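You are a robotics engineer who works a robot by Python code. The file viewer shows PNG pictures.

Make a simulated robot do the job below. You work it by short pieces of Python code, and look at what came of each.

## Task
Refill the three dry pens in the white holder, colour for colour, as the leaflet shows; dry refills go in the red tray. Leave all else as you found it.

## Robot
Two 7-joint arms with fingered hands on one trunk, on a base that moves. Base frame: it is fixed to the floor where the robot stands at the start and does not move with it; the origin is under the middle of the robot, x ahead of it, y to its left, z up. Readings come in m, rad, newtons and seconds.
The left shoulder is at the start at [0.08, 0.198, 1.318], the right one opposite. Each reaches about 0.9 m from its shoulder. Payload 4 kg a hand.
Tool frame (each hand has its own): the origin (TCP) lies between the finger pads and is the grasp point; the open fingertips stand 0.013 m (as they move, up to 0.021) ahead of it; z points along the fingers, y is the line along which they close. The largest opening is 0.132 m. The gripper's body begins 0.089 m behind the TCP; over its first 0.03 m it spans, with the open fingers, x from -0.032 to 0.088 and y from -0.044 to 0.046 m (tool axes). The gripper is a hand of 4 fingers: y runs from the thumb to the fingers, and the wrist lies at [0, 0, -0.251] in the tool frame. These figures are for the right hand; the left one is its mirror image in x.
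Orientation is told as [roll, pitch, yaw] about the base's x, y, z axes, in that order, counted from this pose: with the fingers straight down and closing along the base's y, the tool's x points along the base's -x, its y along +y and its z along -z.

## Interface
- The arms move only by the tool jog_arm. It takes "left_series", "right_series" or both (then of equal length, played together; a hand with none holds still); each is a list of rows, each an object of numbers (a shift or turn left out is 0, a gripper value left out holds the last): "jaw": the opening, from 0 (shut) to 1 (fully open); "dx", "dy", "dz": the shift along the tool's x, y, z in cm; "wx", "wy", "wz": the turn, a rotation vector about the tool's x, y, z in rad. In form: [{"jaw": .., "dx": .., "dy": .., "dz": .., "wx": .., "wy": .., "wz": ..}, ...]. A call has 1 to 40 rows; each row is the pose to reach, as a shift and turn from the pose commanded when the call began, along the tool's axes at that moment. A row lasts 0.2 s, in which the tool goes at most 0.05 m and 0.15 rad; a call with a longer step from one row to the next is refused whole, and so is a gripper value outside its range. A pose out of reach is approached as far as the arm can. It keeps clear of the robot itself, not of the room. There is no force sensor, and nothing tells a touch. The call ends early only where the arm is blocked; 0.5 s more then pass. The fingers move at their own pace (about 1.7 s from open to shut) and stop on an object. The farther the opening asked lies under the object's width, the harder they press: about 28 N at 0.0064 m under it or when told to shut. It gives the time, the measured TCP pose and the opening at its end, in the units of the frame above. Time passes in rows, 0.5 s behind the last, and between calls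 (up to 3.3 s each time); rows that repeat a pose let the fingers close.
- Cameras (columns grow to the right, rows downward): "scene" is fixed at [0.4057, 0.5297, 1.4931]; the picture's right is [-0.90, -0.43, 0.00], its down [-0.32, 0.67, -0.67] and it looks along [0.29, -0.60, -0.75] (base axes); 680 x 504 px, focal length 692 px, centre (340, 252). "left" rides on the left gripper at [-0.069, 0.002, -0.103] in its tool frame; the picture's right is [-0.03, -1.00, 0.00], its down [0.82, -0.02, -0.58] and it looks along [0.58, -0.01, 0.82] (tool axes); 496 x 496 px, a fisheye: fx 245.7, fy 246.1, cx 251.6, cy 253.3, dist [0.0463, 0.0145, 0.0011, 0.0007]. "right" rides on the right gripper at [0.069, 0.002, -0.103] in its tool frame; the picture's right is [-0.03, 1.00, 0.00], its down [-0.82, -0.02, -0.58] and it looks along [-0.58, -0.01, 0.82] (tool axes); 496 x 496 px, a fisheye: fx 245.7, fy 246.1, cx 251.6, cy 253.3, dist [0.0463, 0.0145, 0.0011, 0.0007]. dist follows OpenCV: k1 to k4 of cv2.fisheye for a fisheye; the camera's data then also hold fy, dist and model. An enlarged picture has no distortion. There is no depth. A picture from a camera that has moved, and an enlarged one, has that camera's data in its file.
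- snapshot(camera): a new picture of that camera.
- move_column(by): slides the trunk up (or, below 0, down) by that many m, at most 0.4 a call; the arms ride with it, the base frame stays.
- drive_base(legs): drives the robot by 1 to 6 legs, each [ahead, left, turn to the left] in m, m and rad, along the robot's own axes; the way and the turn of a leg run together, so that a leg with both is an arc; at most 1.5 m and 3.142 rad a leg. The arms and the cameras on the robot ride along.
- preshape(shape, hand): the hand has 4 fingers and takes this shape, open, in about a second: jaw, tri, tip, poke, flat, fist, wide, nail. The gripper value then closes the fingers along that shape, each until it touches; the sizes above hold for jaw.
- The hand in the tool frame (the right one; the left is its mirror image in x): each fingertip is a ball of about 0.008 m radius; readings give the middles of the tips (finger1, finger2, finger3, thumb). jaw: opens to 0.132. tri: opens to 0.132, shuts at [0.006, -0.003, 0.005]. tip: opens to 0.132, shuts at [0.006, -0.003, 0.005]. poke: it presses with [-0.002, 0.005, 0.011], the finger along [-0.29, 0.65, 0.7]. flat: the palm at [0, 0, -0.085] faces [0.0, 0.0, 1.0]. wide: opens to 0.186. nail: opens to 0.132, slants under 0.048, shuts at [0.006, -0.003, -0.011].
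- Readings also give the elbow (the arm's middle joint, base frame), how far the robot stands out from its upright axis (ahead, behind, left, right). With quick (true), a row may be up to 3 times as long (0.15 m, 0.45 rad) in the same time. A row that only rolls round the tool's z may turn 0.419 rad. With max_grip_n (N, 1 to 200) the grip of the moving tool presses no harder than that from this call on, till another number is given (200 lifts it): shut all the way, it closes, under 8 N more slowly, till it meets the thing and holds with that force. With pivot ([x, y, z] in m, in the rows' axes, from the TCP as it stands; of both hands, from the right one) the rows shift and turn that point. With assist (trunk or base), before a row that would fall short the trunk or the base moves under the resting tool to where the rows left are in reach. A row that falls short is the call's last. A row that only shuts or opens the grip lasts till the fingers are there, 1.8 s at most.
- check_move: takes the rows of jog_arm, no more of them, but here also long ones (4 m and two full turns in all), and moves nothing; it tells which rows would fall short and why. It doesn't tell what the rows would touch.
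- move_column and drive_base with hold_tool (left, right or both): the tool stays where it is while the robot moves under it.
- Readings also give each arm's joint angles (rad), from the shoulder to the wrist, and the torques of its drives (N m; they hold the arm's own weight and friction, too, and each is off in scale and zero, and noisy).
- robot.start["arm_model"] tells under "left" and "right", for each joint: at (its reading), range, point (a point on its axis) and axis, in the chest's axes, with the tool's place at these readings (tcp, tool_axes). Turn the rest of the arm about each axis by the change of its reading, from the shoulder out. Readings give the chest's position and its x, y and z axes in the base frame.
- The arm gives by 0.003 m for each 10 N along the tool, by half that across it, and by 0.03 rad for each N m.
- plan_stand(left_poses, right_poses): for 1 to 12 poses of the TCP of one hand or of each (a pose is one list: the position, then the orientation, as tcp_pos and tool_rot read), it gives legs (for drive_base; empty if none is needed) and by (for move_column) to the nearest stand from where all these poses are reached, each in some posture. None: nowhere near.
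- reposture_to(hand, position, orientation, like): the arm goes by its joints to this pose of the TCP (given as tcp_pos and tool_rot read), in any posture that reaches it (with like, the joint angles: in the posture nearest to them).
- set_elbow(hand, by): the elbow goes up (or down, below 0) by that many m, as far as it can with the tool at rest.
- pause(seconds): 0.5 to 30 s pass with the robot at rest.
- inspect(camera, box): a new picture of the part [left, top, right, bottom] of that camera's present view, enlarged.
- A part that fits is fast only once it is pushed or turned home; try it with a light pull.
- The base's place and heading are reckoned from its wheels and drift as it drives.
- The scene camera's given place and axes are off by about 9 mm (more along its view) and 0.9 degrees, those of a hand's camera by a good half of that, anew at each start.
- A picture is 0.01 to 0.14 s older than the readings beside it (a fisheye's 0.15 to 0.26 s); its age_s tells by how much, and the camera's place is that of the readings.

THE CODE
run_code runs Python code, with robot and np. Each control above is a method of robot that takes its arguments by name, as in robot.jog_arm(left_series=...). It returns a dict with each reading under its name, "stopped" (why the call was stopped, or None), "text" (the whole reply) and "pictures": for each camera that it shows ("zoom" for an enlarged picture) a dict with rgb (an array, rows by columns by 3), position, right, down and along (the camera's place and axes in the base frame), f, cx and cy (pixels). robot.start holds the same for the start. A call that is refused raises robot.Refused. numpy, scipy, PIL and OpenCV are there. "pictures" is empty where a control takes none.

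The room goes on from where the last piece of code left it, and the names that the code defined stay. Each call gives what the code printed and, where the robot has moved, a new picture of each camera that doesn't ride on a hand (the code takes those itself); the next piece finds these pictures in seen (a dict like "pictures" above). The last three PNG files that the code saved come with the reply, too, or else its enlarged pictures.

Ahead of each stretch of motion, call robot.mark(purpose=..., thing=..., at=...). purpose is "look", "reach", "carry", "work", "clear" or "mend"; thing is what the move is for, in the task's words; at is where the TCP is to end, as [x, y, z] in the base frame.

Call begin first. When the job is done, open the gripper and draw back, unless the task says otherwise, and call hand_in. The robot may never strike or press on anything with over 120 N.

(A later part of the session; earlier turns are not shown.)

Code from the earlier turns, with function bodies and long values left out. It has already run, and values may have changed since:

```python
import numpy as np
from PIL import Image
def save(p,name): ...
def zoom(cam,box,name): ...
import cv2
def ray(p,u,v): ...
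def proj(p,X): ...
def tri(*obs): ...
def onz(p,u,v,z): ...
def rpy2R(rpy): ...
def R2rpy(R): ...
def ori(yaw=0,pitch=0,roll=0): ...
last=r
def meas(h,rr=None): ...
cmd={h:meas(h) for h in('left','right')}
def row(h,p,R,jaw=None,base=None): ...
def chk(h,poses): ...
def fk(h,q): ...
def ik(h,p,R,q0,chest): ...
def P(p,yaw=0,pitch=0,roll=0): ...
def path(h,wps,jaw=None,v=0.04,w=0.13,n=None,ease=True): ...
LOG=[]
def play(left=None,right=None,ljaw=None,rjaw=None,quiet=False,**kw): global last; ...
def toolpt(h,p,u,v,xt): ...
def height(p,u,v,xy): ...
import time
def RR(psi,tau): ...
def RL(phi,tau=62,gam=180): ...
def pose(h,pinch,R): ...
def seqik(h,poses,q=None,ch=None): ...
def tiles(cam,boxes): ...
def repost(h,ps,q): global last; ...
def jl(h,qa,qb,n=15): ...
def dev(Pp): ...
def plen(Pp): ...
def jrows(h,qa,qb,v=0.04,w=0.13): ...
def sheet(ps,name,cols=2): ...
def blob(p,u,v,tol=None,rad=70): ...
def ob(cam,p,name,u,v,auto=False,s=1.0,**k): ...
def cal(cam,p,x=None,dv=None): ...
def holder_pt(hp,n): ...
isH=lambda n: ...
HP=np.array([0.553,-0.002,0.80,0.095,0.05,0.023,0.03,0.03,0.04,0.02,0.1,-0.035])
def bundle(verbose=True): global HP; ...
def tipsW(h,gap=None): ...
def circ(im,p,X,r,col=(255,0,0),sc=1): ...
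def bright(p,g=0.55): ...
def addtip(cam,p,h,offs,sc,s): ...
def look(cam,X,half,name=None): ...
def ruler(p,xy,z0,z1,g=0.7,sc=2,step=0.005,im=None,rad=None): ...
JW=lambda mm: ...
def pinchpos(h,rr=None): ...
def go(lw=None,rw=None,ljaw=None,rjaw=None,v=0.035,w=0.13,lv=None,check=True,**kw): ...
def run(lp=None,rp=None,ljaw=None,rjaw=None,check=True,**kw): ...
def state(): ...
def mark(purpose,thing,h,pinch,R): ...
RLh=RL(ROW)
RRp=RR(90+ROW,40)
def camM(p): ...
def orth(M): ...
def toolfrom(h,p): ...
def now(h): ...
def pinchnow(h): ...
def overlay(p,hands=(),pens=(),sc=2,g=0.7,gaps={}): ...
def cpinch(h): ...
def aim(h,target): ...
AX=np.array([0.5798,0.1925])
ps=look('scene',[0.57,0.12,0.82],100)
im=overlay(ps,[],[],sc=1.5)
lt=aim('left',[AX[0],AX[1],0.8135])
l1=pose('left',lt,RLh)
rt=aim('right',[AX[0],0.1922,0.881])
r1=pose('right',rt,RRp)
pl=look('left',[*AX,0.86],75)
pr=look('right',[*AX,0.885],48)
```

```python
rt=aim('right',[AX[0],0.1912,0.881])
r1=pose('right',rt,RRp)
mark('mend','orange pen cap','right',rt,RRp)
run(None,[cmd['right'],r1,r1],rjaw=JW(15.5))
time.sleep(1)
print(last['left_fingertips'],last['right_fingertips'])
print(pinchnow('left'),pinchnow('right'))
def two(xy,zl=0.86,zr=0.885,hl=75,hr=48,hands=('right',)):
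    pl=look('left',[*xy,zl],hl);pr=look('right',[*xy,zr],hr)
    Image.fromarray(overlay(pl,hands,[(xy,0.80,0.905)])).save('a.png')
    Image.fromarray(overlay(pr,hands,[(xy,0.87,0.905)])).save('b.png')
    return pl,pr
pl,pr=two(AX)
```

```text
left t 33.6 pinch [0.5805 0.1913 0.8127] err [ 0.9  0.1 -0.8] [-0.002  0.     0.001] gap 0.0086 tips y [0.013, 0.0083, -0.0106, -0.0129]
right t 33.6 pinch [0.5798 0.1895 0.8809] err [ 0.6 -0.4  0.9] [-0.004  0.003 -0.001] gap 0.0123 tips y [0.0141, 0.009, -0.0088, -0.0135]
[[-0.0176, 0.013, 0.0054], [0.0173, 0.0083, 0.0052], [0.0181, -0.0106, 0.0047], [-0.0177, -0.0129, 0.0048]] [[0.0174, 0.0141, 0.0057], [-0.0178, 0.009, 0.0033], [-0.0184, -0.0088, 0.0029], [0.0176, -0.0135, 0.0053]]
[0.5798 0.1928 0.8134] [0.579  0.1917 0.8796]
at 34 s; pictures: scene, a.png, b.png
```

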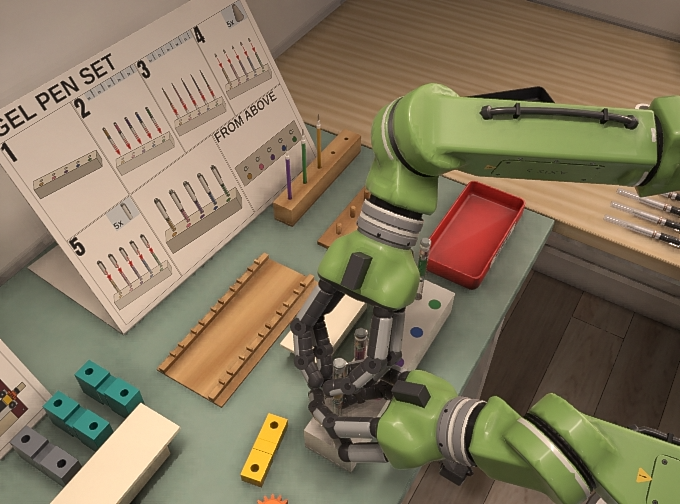

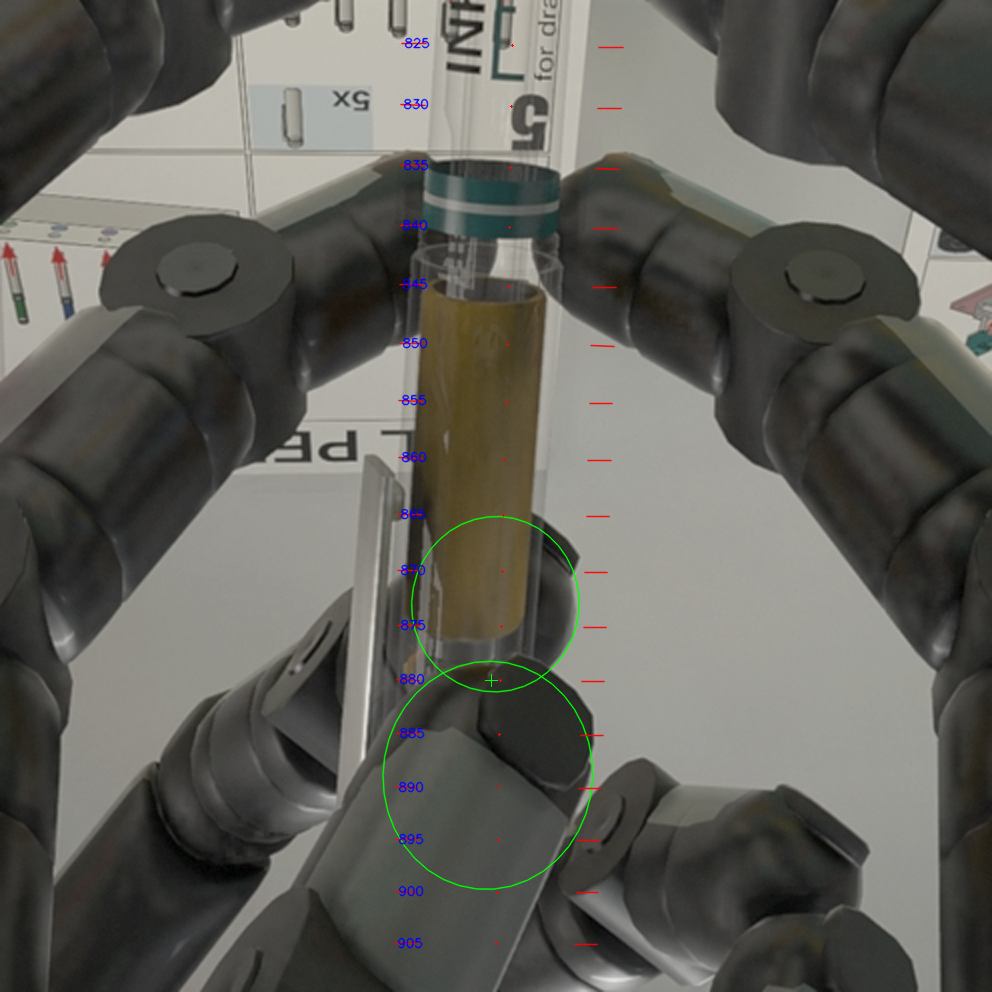

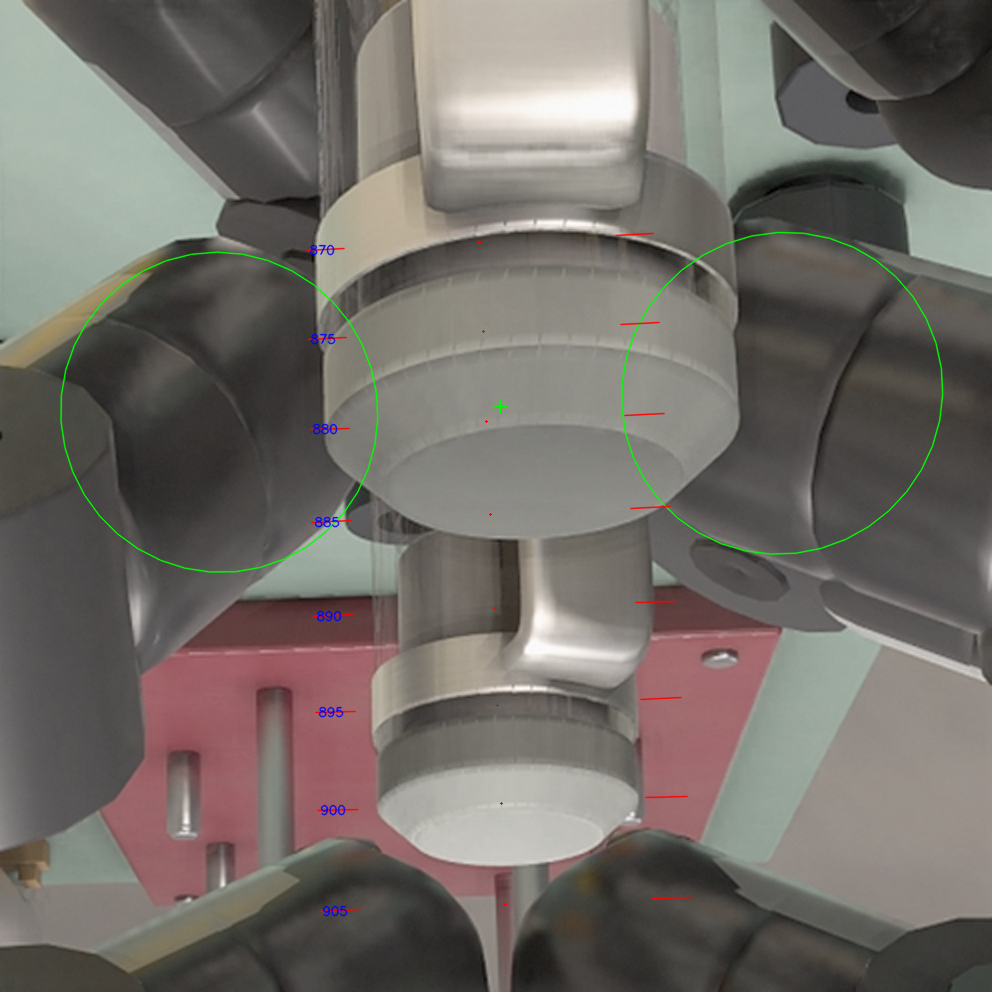

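```python
pl=look('left',[*AX,0.815],42)
Image.fromarray(overlay(pl,['left'],[(AX,0.80,0.905)])).save('a.png')
for r_ in LOG[5:]:
    print(r_['time'],'L',r_['left_finger_gap'],np.array(r_['left_fingertips'])[:,1:].ravel()*1000)
    print('     R',r_['right_finger_gap'],np.array(r_['right_fingertips'])[:,1:].ravel()*1000)
```

```text
22.1 L 0.0223 [ 18.3   4.7  18.9   5.5 -18.9   4.8 -18.7   4.6]
     R 0.0217 [ 18.8   5.3  19.1   5.3 -19.8   4.3 -18.9   5.4]
23.9 L 0.0113 [  9.2   2.7   4.8   0.7  -4.7   2.5 -10.    3.1]
     R 0.0172 [ 17.4   5.4  16.7   5.3 -16.3   5.  -17.5   5.6]
26.7 L 0.0022 [ 3.9  3.1  7.2  4.1 -6.3  4.2 -7.3  3.7]
     R 0.0175 [ 17.4   5.4  16.7   5.3 -16.3   5.  -17.5   5.6]
28.3 L 0.0132 [ 15.3   5.   15.4   6.2 -14.8   5.  -15.1   6.2]
     R 0.0175 [ 15.9   5.3  16.7   5.3 -16.3   5.  -17.5   5.6]
30.2 L 0.0077 [ 11.1   5.    6.4   3.2  -5.8   2.8 -10.4   5.1]
     R 0.0175 [ 16.8   4.8  16.7   5.3 -16.3   5.  -17.5   5.6]
32.1 L 0.0085 [ 12.4   5.4   8.1   4.4  -7.8   3.2 -12.9   4.8]
     R 0.0106 [ 12.    4.2   6.2   3.2  -6.2   2.9 -11.1   4. ]
33.6 L 0.0086 [ 13.    5.4   8.3   5.2 -10.6   4.7 -12.9   4.8]
     R 0.0123 [ 14.1   5.7   9.    3.3  -8.8   2.9 -13.5   5.3]
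at 34 s; pictures: a.png
```

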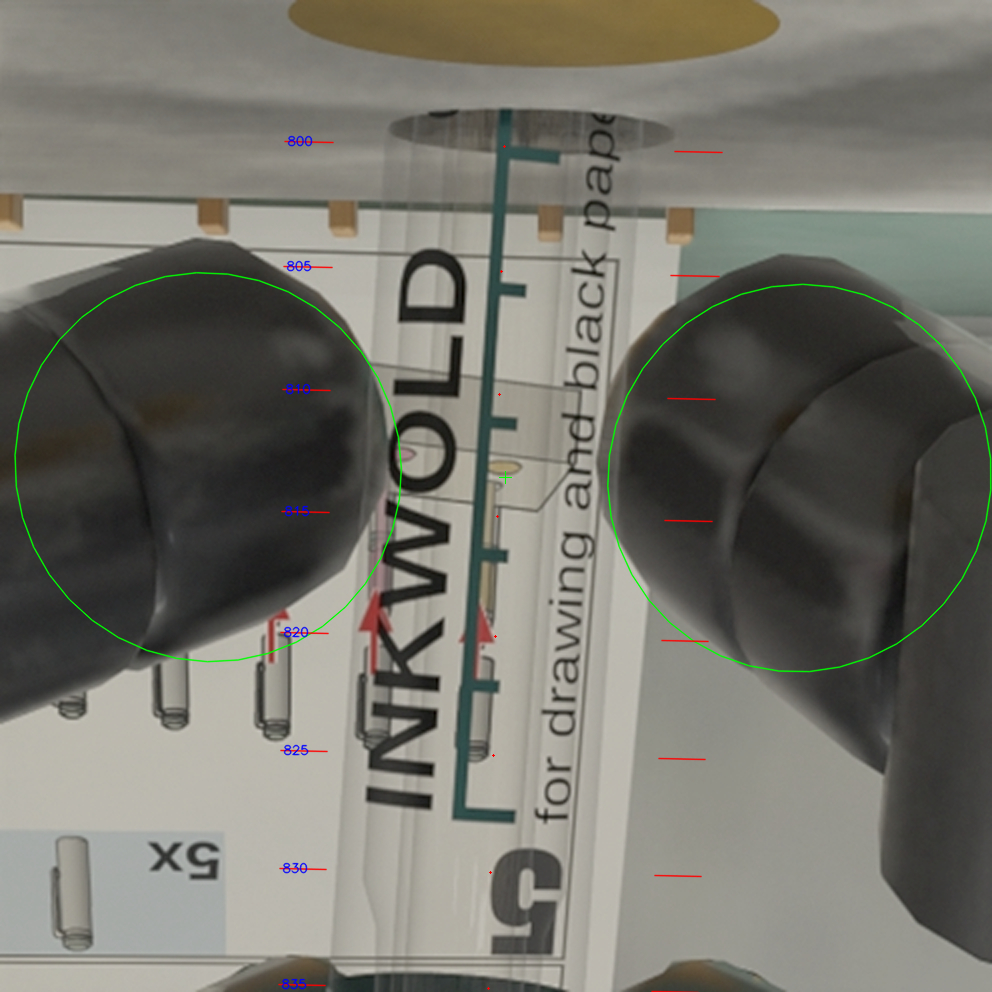

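```python
AX=np.array([0.5798,0.1936])
lt=cpinch('left')+[0,0.0011,0];rt=aim('right',[AX[0],0.1932,0.881])
mark('mend','orange pen cap','right',rt,RRp)
run([pose('left',lt,RLh)]*2,[pose('right',rt,RRp)]*2)
time.sleep(1)
print(last['left_fingertips'],last['right_fingertips'])
print(pinchnow('left'),pinchnow('right'))
pl,pr=two(AX,zl=0.85,hl=95)
```

```text
left t 34.5 pinch [0.5798 0.1914 0.8125] err [ 0.2 -0.9 -1. ] [-0.002  0.     0.001] gap 0.0069 tips y [0.0119, 0.0084, -0.0088, -0.0129]
right t 34.5 pinch [0.5809 0.1925 0.8813] err [ 0.9  1.2 -0.2] [-0.004  0.003 -0.001] gap 0.0148 tips y [0.0143, 0.009, -0.0088, -0.0137]
[[-0.0184, 0.0119, 0.0049], [0.0185, 0.0084, 0.0037], [0.0182, -0.0088, 0.0045], [-0.0177, -0.0129, 0.0048]] [[0.0183, 0.0143, 0.0035], [-0.0178, 0.009, 0.0033], [-0.0184, -0.0088, 0.0029], [0.0183, -0.0137, 0.0039]]
[0.5809 0.1934 0.8144] [0.5802 0.1922 0.8813]
at 35 s; pictures: scene, a.png, b.png
```

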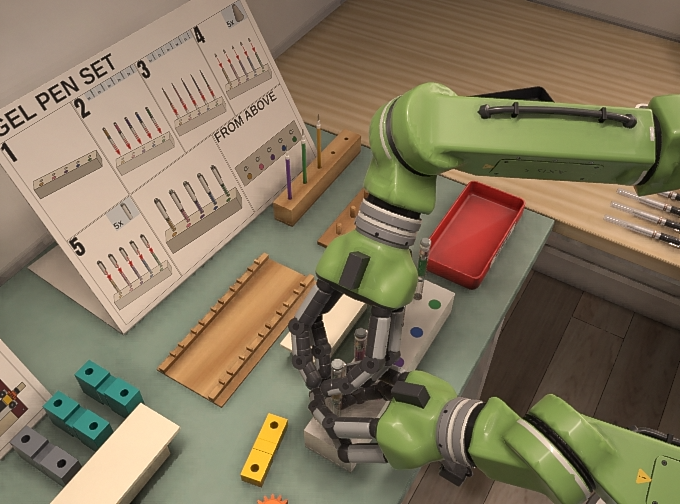

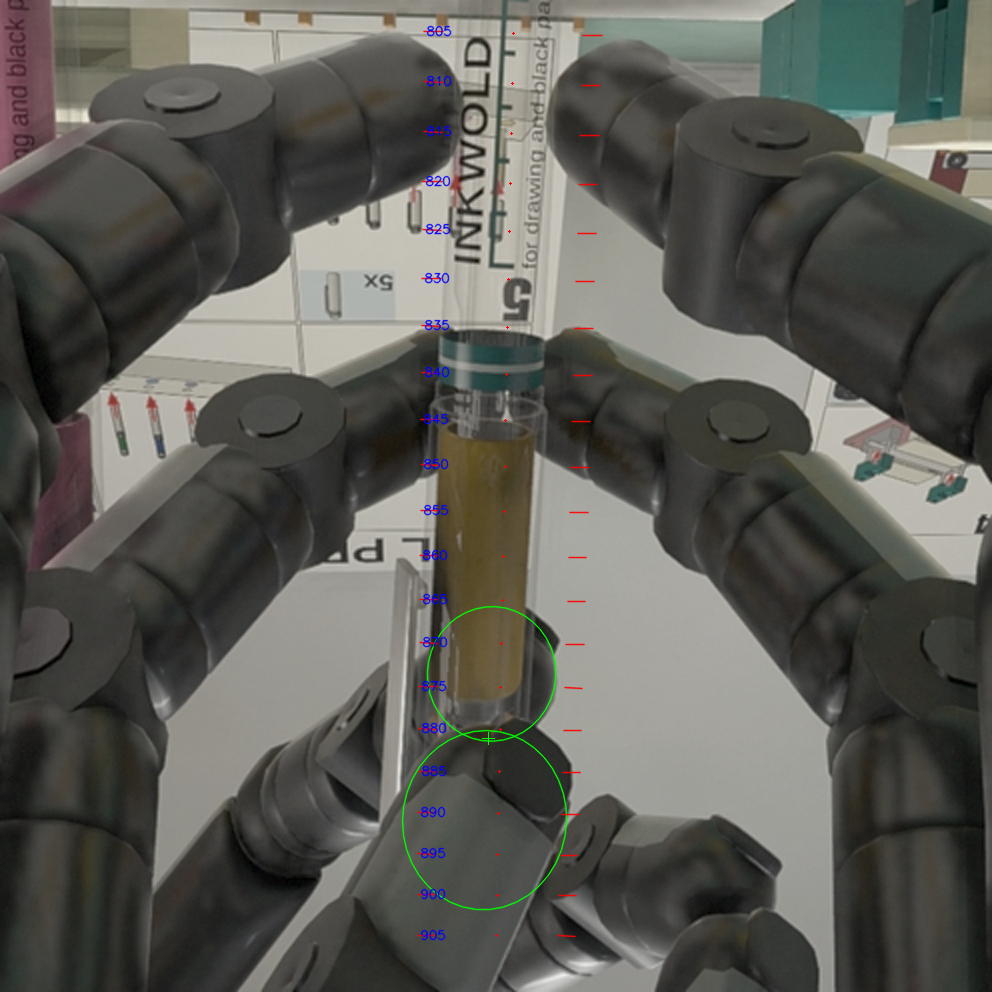

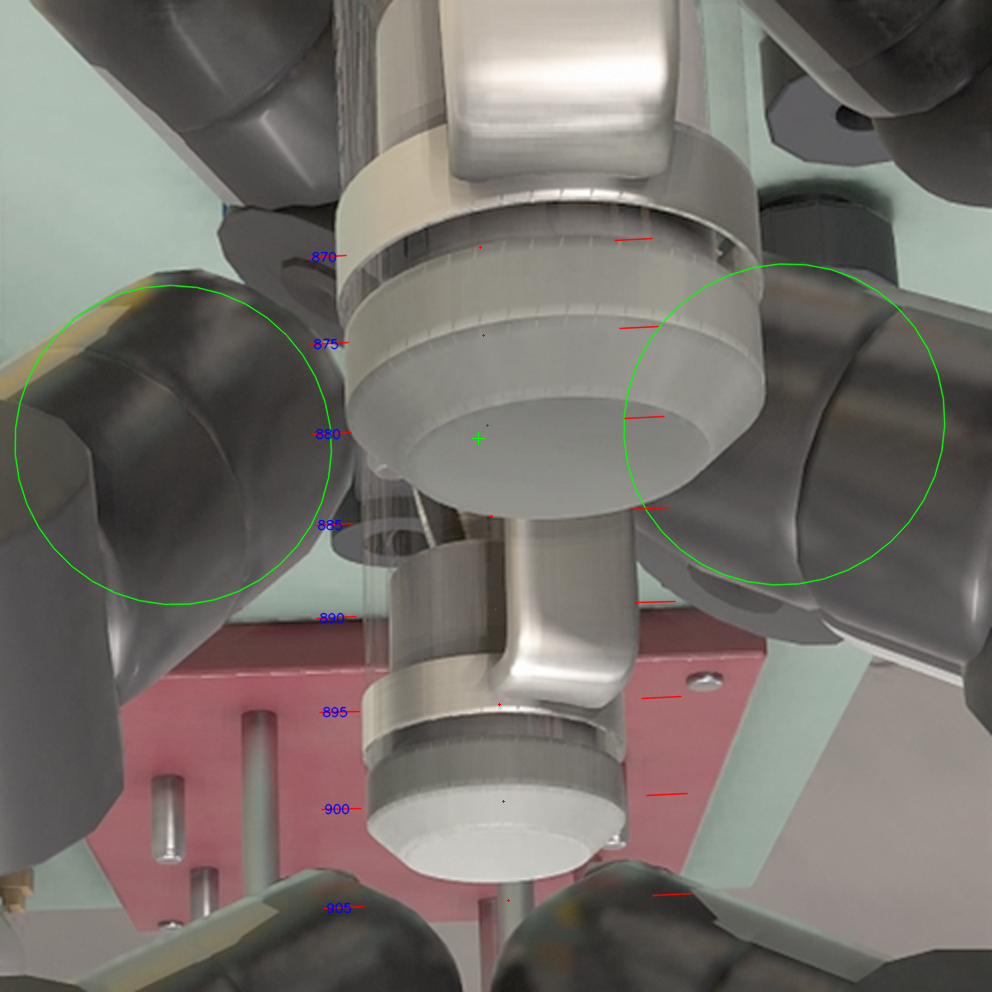

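```python
rt=cpinch('right')+[0,-0.0005,0]
mark('reach','orange pen cap','right',rt,RRp)
run(None,[pose('right',rt,RRp)]*4,rjaw=[JW(15.5),JW(8),JW(8),JW(8)],max_grip_n=12)
time.sleep(1)
print(last['left_fingertips'],last['right_fingertips'])
print(pinchnow('left'),pinchnow('right'))
pl,pr=two(AX,zl=0.85,hl=95)
```

```text
left t 36.2 pinch [0.5796 0.1916 0.8126] err [ 0.  -0.7 -0.9] [-0.002  0.     0.001] gap 0.0051 tips y [0.0121, 0.0088, -0.0088, -0.0121]
right t 36.2 pinch [0.5805 0.1911 0.8825] err [0.5 0.3 1. ] [-0.004  0.003 -0.001] gap 0.0103 tips y [0.0128, 0.0071, -0.0062, -0.012]
[[-0.0175, 0.0121, 0.0064], [0.0177, 0.0088, 0.0055], [0.0182, -0.0088, 0.0045], [-0.018, -0.0121, 0.0054]] [[0.0188, 0.0128, 0.0043], [-0.0176, 0.0071, 0.0039], [-0.0176, -0.0062, 0.0033], [0.0183, -0.012, 0.0035]]
[0.5807 0.1936 0.8146] [0.5796 0.1909 0.8819]
at 36 s; pictures: scene, a.png, b.png
```

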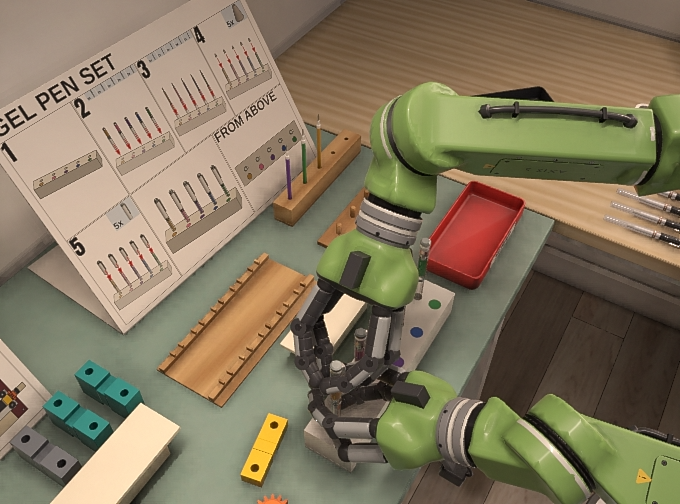

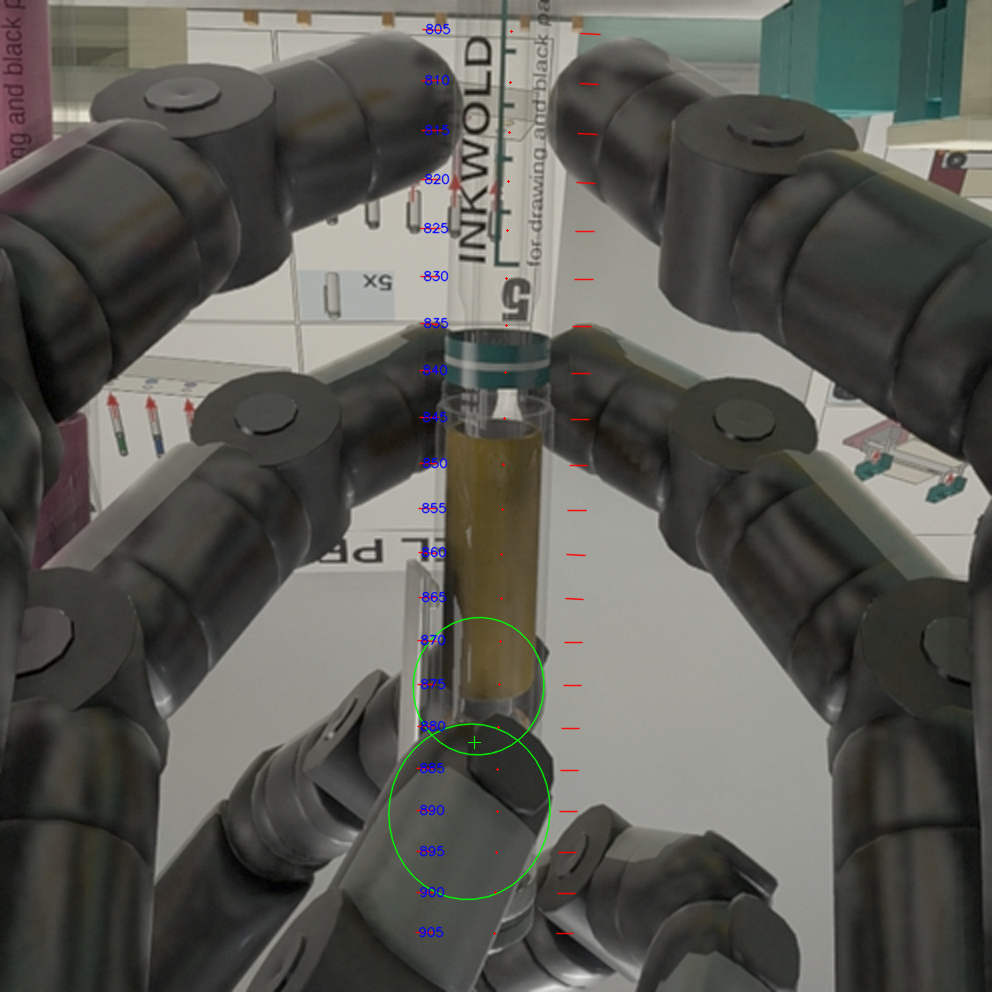

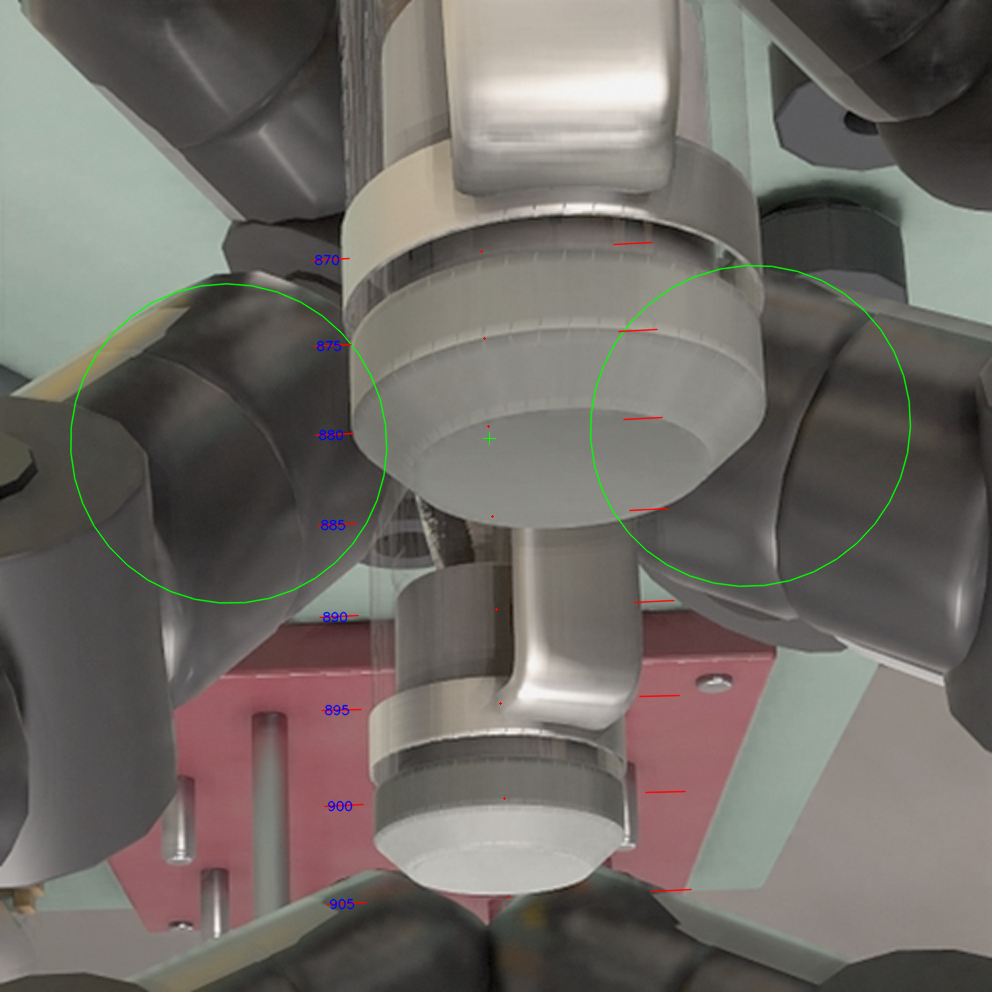

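```python
rt=cpinch('right')+[0,0.0005,0.012]
mark('work','orange pen cap','right',rt,RRp)
run(None,path('right',[pose('right',rt,RRp)],n=6))
time.sleep(1)
print(last['left_fingertips'],last['right_fingertips'])
print(pinchnow('left'),pinchnow('right'))
pl,pr=two(AX,zl=0.85,hl=95,zr=0.895)
```

```text
left t 37.9 pinch [0.5798 0.1916 0.8127] err [ 0.2 -0.7 -0.8] [-0.002  0.     0.001] gap 0.0067 tips y [0.0121, 0.0101, -0.0102, -0.0122]
right t 37.9 pinch [0.5794 0.1919 0.8951] err [-0.6  0.6  1.6] [-0.004  0.003 -0.001] gap 0.0087 tips y [0.0132, 0.007, -0.0065, -0.0119]
[[-0.0175, 0.0121, 0.0064], [0.0176, 0.0101, 0.0054], [0.0183, -0.0102, 0.0048], [-0.0189, -0.0122, 0.0043]] [[0.0183, 0.0132, 0.0046], [-0.0176, 0.007, 0.0033], [-0.0181, -0.0065, 0.0042], [0.0185, -0.0119, 0.0054]]
[0.581  0.1936 0.8147] [0.5822 0.1921 0.8938]
at 38 s; pictures: scene, a.png, b.png
```

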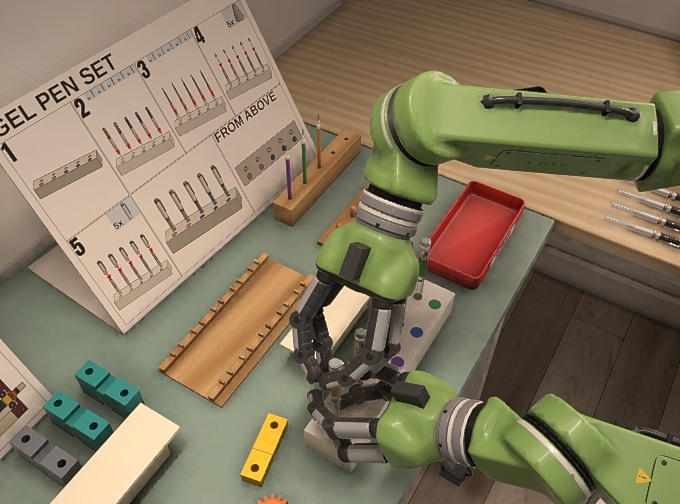

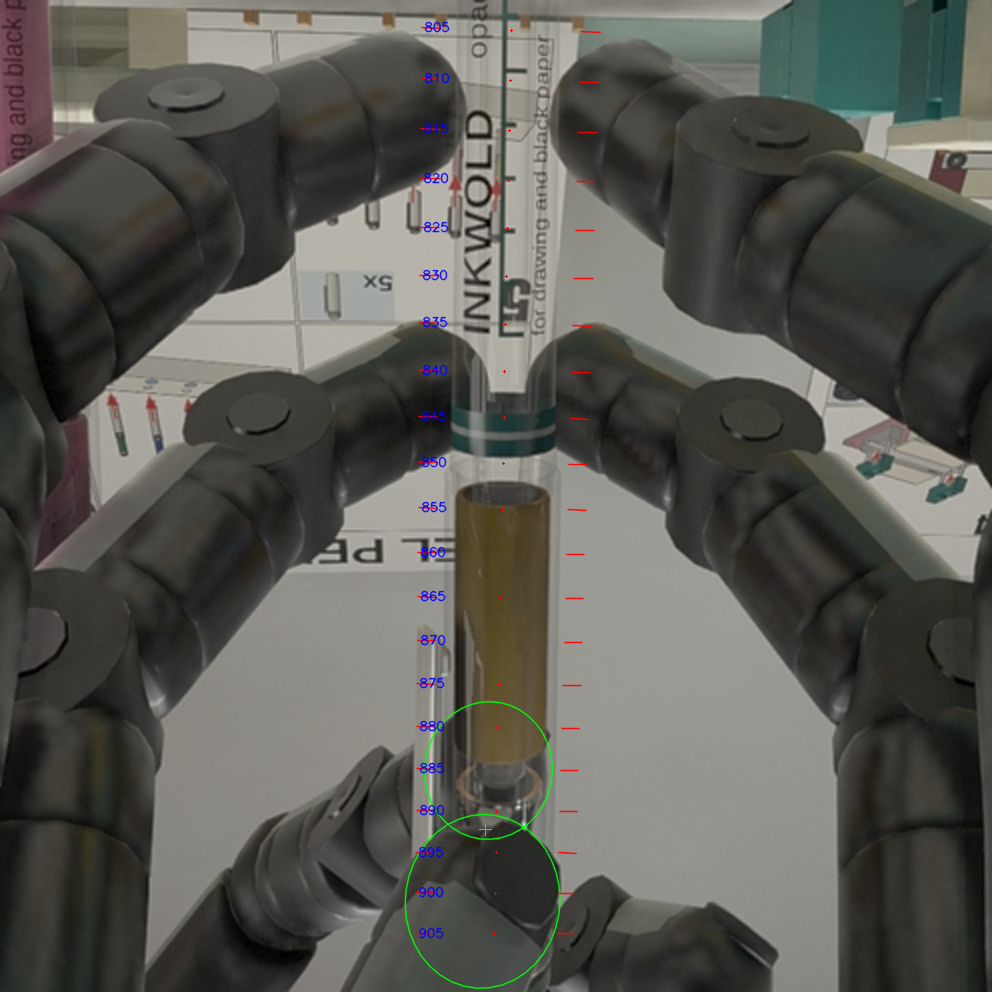

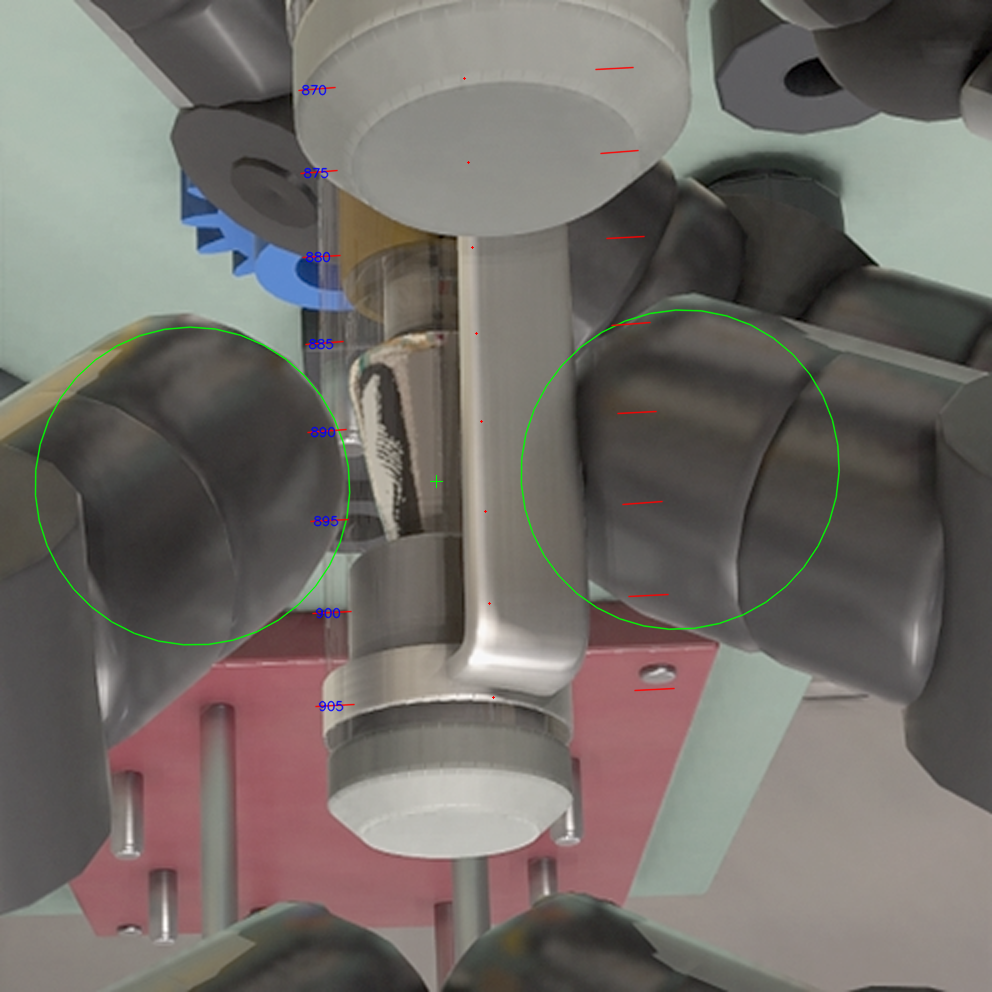

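```python
for r_ in LOG[5:]:
    print(r_['time'],'L',r_['left_joint torques'],r_['left_joint angles'])
for r_ in LOG[5:]:
    print(r_['time'],'R',r_['right_joint torques'],r_['right_joint angles'],r_['chest position'])
pl=look('left',[*AX,0.815],42)
Image.fromarray(overlay(pl,['left'],[(AX,0.80,0.905)])).save('a.png')
```

```text
22.1 L [-0.42, 3.52, 12.05, 10.89, 0.24, 0.95, -0.12] [0.047, -0.475, 0.595, 1.41, 0.394, -0.541, -1.724]
23.9 L [-0.74, 5.43, 13.25, 11.07, 0.29, 1.23, -0.03] [0.044, -0.482, 0.597, 1.414, 0.386, -0.545, -1.714]
26.7 L [-0.2, 1.12, 7.41, 6.61, -0.01, -0.56, -0.08] [0.042, -0.452, 0.586, 1.389, 0.387, -0.522, -1.726]
28.3 L [-0.79, 3.94, 12.3, 10.37, 0.12, 0.88, -0.05] [0.042, -0.459, 0.586, 1.393, 0.386, -0.524, -1.723]
30.2 L [-0.62, 3.24, 11.72, 10.12, 0.26, 0.71, -0.1] [0.04, -0.475, 0.588, 1.407, 0.386, -0.522, -1.723]
32.1 L [-0.11, 3.7, 11.58, 9.97, 0.22, 0.74, -0.15] [0.04, -0.475, 0.588, 1.407, 0.384, -0.522, -1.723]
33.6 L [-0.72, 4.31, 11.76, 10.2, 0.2, 0.98, -0.13] [0.04, -0.475, 0.588, 1.407, 0.386, -0.524, -1.723]
34.5 L [-0.26, 4.08, 12.19, 10.11, 0.08, 0.82, -0.04] [0.045, -0.473, 0.588, 1.407, 0.393, -0.525, -1.73]
36.2 L [-0.64, 3.89, 12.07, 10.48, 0.16, 0.86, -0.11] [0.045, -0.475, 0.588, 1.408, 0.393, -0.525, -1.73]
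37.9 L [-0.58, 3.5, 11.19, 9.76, 0.15, 0.67, -0.09] [0.045, -0.475, 0.588, 1.408, 0.393, -0.525, -1.73]
22.1 R [-0.33, 18.26, 13.51, 7.46, 0.7, 0.42, -0.02] [-0.447, 0.405, 0.695, 0.642, 1.096, -1.656, -2.117] [0.0037, 0.0013, 1.3136]
23.9 R [-0.19, 19.02, 12.65, 6.96, 0.65, 0.47, -0.05] [-0.457, 0.431, 0.597, 0.62, 1.059, -1.546, -2.21] [0.002, 0.0011, 1.3124]
26.7 R [0.4, 20.01, 13.3, 7.39, 0.57, 0.72, -0.1] [-0.463, 0.442, 0.583, 0.614, 1.054, -1.531, -2.217] [0.0035, 0.0012, 1.3132]
28.3 R [-0.11, 18.88, 13.05, 7.02, 0.65, 0.45, -0.04] [-0.463, 0.447, 0.579, 0.611, 1.054, -1.529, -2.218] [0.0036, 0.001, 1.3138]
30.2 R [-0.05, 18.49, 13.02, 7.45, 0.66, 0.48, -0.07] [-0.463, 0.445, 0.579, 0.611, 1.054, -1.529, -2.218] [0.0038, 0.001, 1.3138]
32.1 R [0.47, 18.09, 12.98, 7.25, 0.43, 0.22, -0.02] [-0.459, 0.438, 0.586, 0.616, 1.058, -1.536, -2.217] [0.0036, 0.001, 1.3138]
33.6 R [-0.19, 19.07, 12.87, 7.03, 0.65, 0.42, -0.05] [-0.456, 0.433, 0.59, 0.62, 1.059, -1.541, -2.215] [0.0036, 0.001, 1.3137]
34.5 R [-0.05, 19.07, 13.09, 7.28, 0.59, 0.46, -0.05] [-0.457, 0.443, 0.585, 0.613, 1.059, -1.539, -2.217] [0.0036, 0.0009, 1.3137]
36.2 R [-0.33, 19.06, 13.06, 7.48, 0.72, 0.47, -0.04] [-0.456, 0.44, 0.588, 0.616, 1.059, -1.541, -2.215] [0.0036, 0.0009, 1.3137]
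37.9 R [-0.34, 19.73, 13.24, 7.42, 0.77, 0.59, -0.05] [-0.457, 0.435, 0.616, 0.623, 1.066, -1.571, -2.185] [0.0036, 0.0009, 1.3138]
at 38 s; pictures: a.png
```

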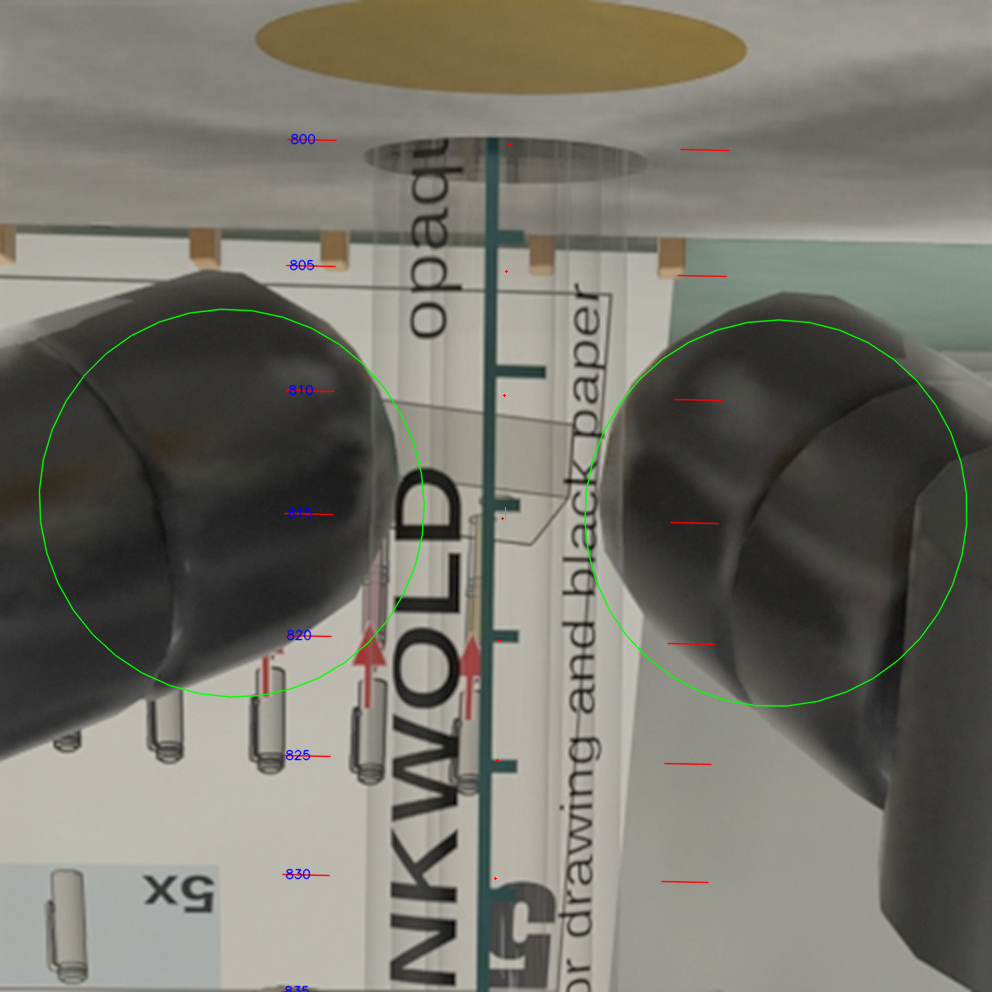

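```python
l0=cpinch('left');r0=cpinch('right')
l1=l0+[0.001,0,0];r1=r0+[-0.0005,0.0015,0]
lp=[pose('left',l0,RLh)]+[pose('left',l1,RLh)]*5
rp=[pose('right',r1,RRp)]*4+[pose('right',r1+[0,0,0.007],RRp),pose('right',r1+[0,0,0.014],RRp)]
mark('work','orange pen cap','right',r1+[0,0,0.014],RRp)
run(lp,rp,ljaw=JW(2),rjaw=JW(2),max_grip_n=28)
time.sleep(1)
def info():
    print(last['left_fingertips'],last['right_fingertips'])
    print('torq',last['left_joint torques'],last['right_joint torques'])
    print(pinchnow('left'),pinchnow('right'))
info()
pl,pr=two(AX,zl=0.86,hl=100,zr=0.905)
```

```text
left t 39.6 pinch [0.5907 0.1938 0.8189] err [9.7 1.5 5.5] [-0.003 -0.021  0.   ] gap 0.0034 tips y [0.0024, 0.0037, -0.0047, -0.0044]
right t 39.6 pinch [0.5788 0.1926 0.9019] err [-0.6 -0.2 -5.7] [-0.005  0.009  0.001] gap 0.0058 tips y [0.0102, 0.0057, -0.0047, -0.0051]
[[-0.0179, 0.0024, 0.003], [0.0179, 0.0037, 0.0028], [0.0181, -0.0047, 0.0032], [-0.0177, -0.0044, 0.0018]] [[0.018, 0.0102, 0.0041], [-0.0176, 0.0057, 0.0028], [-0.0177, -0.0047, 0.0031], [0.0196, -0.0051, 0.0022]]
torq [-1.97, -4.14, 0.89, 2.64, 0.17, -2.2, -0.01] [1.36, 24.62, 17.36, 10.36, 1.21, 1.78, -0.15]
[0.5855 0.1935 0.8148] [0.5798 0.1944 0.9055]
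at 40 s; pictures: scene, a.png, b.png
```

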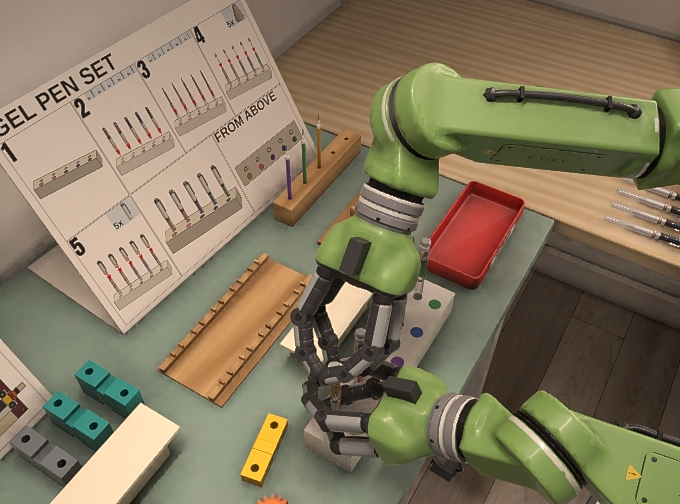

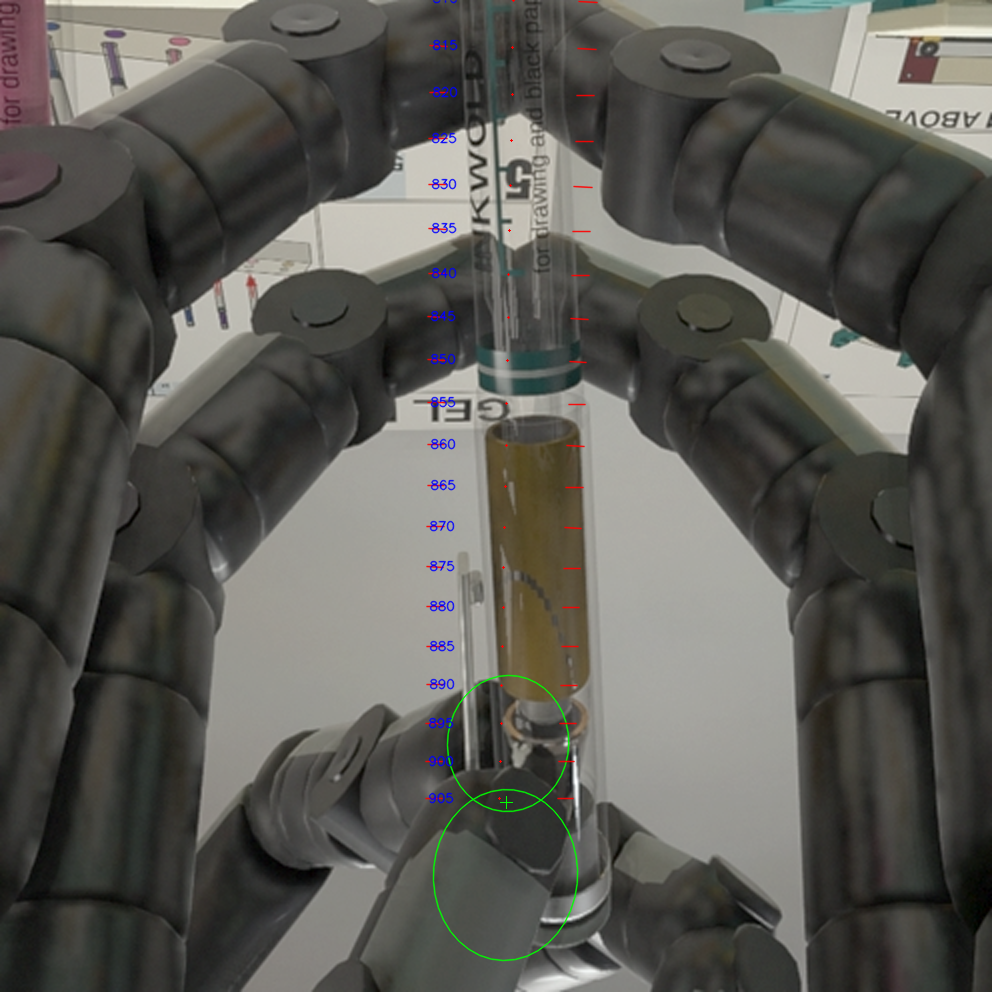

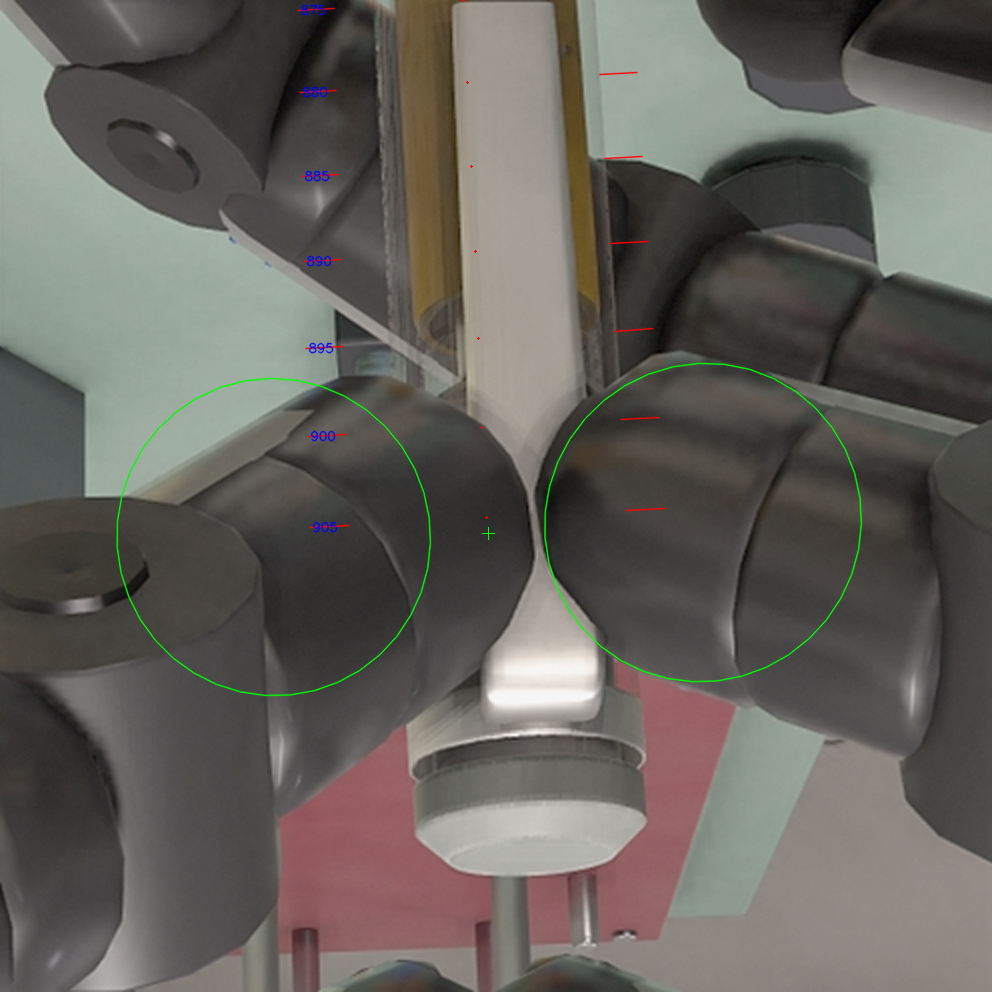

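```python
def holderview(name='c.png'):
    ps=look('scene',[0.57,0.10,0.82],105)
    im=overlay(ps,[],[],sc=1.5)
    for n in('cFm','cFp','cBp','cBm','d0','d1','d2','d3','d4','botFp'):
        cv2.drawMarker(im,tuple(np.round(proj(cal('scene',ps),holder_pt(HP,n))*1.5).astype(int)),(255,0,0),cv2.MARKER_CROSS,10,1)
    Image.fromarray(im).save(name);return ps
holderview()
pl=look('left',[*AX,0.80],110);Image.fromarray(overlay(pl,['left'],[(AX,0.80,0.84)])).save('a.png')
```

```text
at 40 s; pictures: c.png, a.png
```

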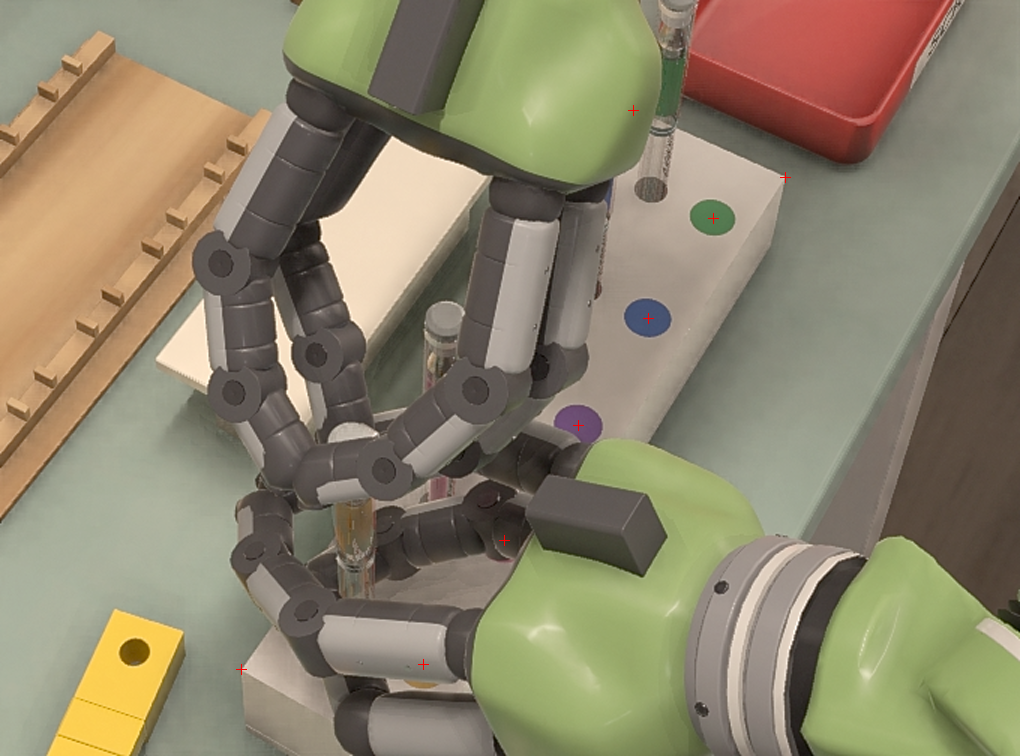

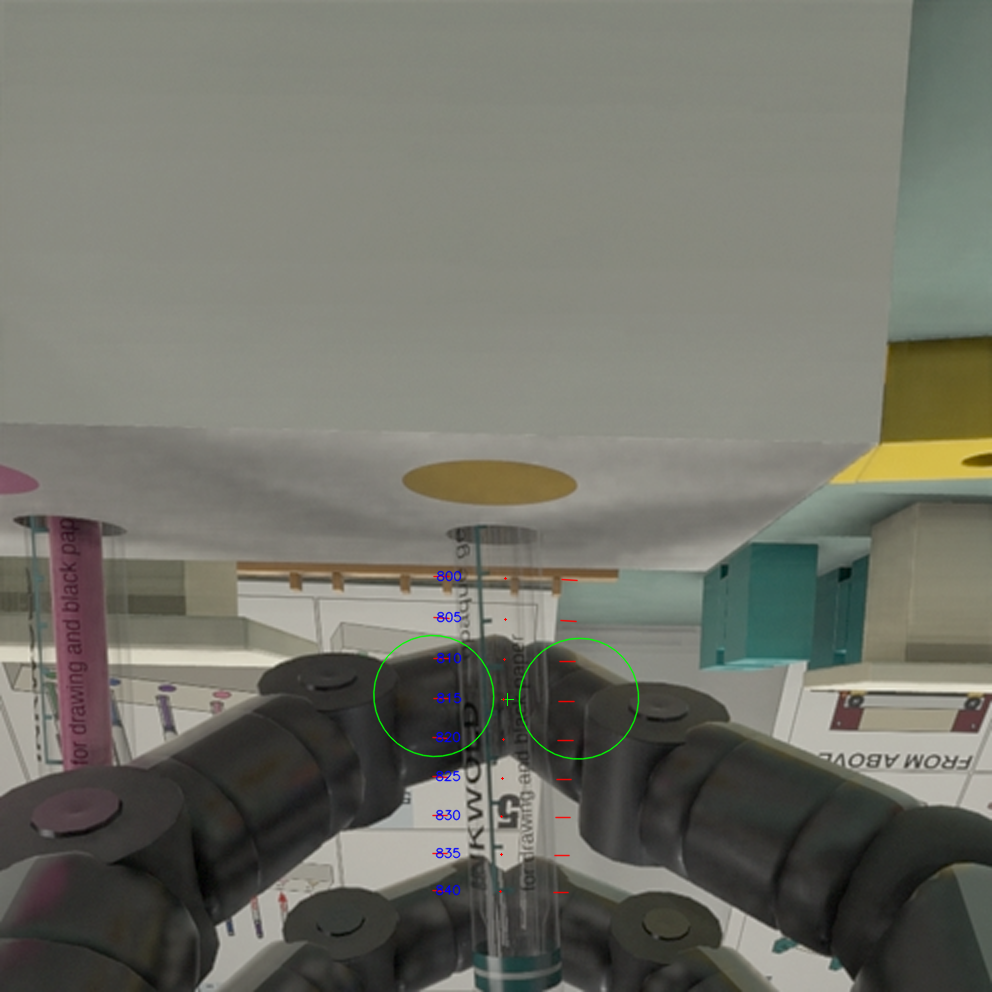

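```python
print(pl['age_s'])
last=robot.pause(seconds=0.5);LOG.append(last);state();info()
pl,pr=two(AX,zl=0.86,hl=100,zr=0.905)
```

```text
0.176
left t 40.5 pinch [0.5895 0.192  0.8144] err [ 8.7 -0.3  1. ] [-0.003 -0.015 -0.001] gap 0.0001 tips y [0.0013, 0.0045, -0.006, -0.0045]
right t 40.5 pinch [0.5818 0.1939 0.9076] err [2.4 1.  0.1] [-0.001  0.005 -0.002] gap 0.0059 tips y [0.0102, 0.0057, -0.0047, -0.0057]
[[-0.018, 0.0013, 0.0038], [0.0181, 0.0045, 0.0034], [0.018, -0.006, 0.0039], [-0.0173, -0.0045, 0.0033]] [[0.018, 0.0102, 0.0041], [-0.0176, 0.0057, 0.0028], [-0.0177, -0.0047, 0.0031], [0.0182, -0.0057, 0.0017]]
torq [-1.63, -2.46, 4.03, 5.66, 0.39, -1.21, 0.0] [0.55, 18.75, 13.06, 7.58, 0.07, 0.77, -0.12]
[0.5904 0.193  0.8138] [0.5818 0.194  0.9074]
at 42 s; pictures: scene, a.png, b.png
```

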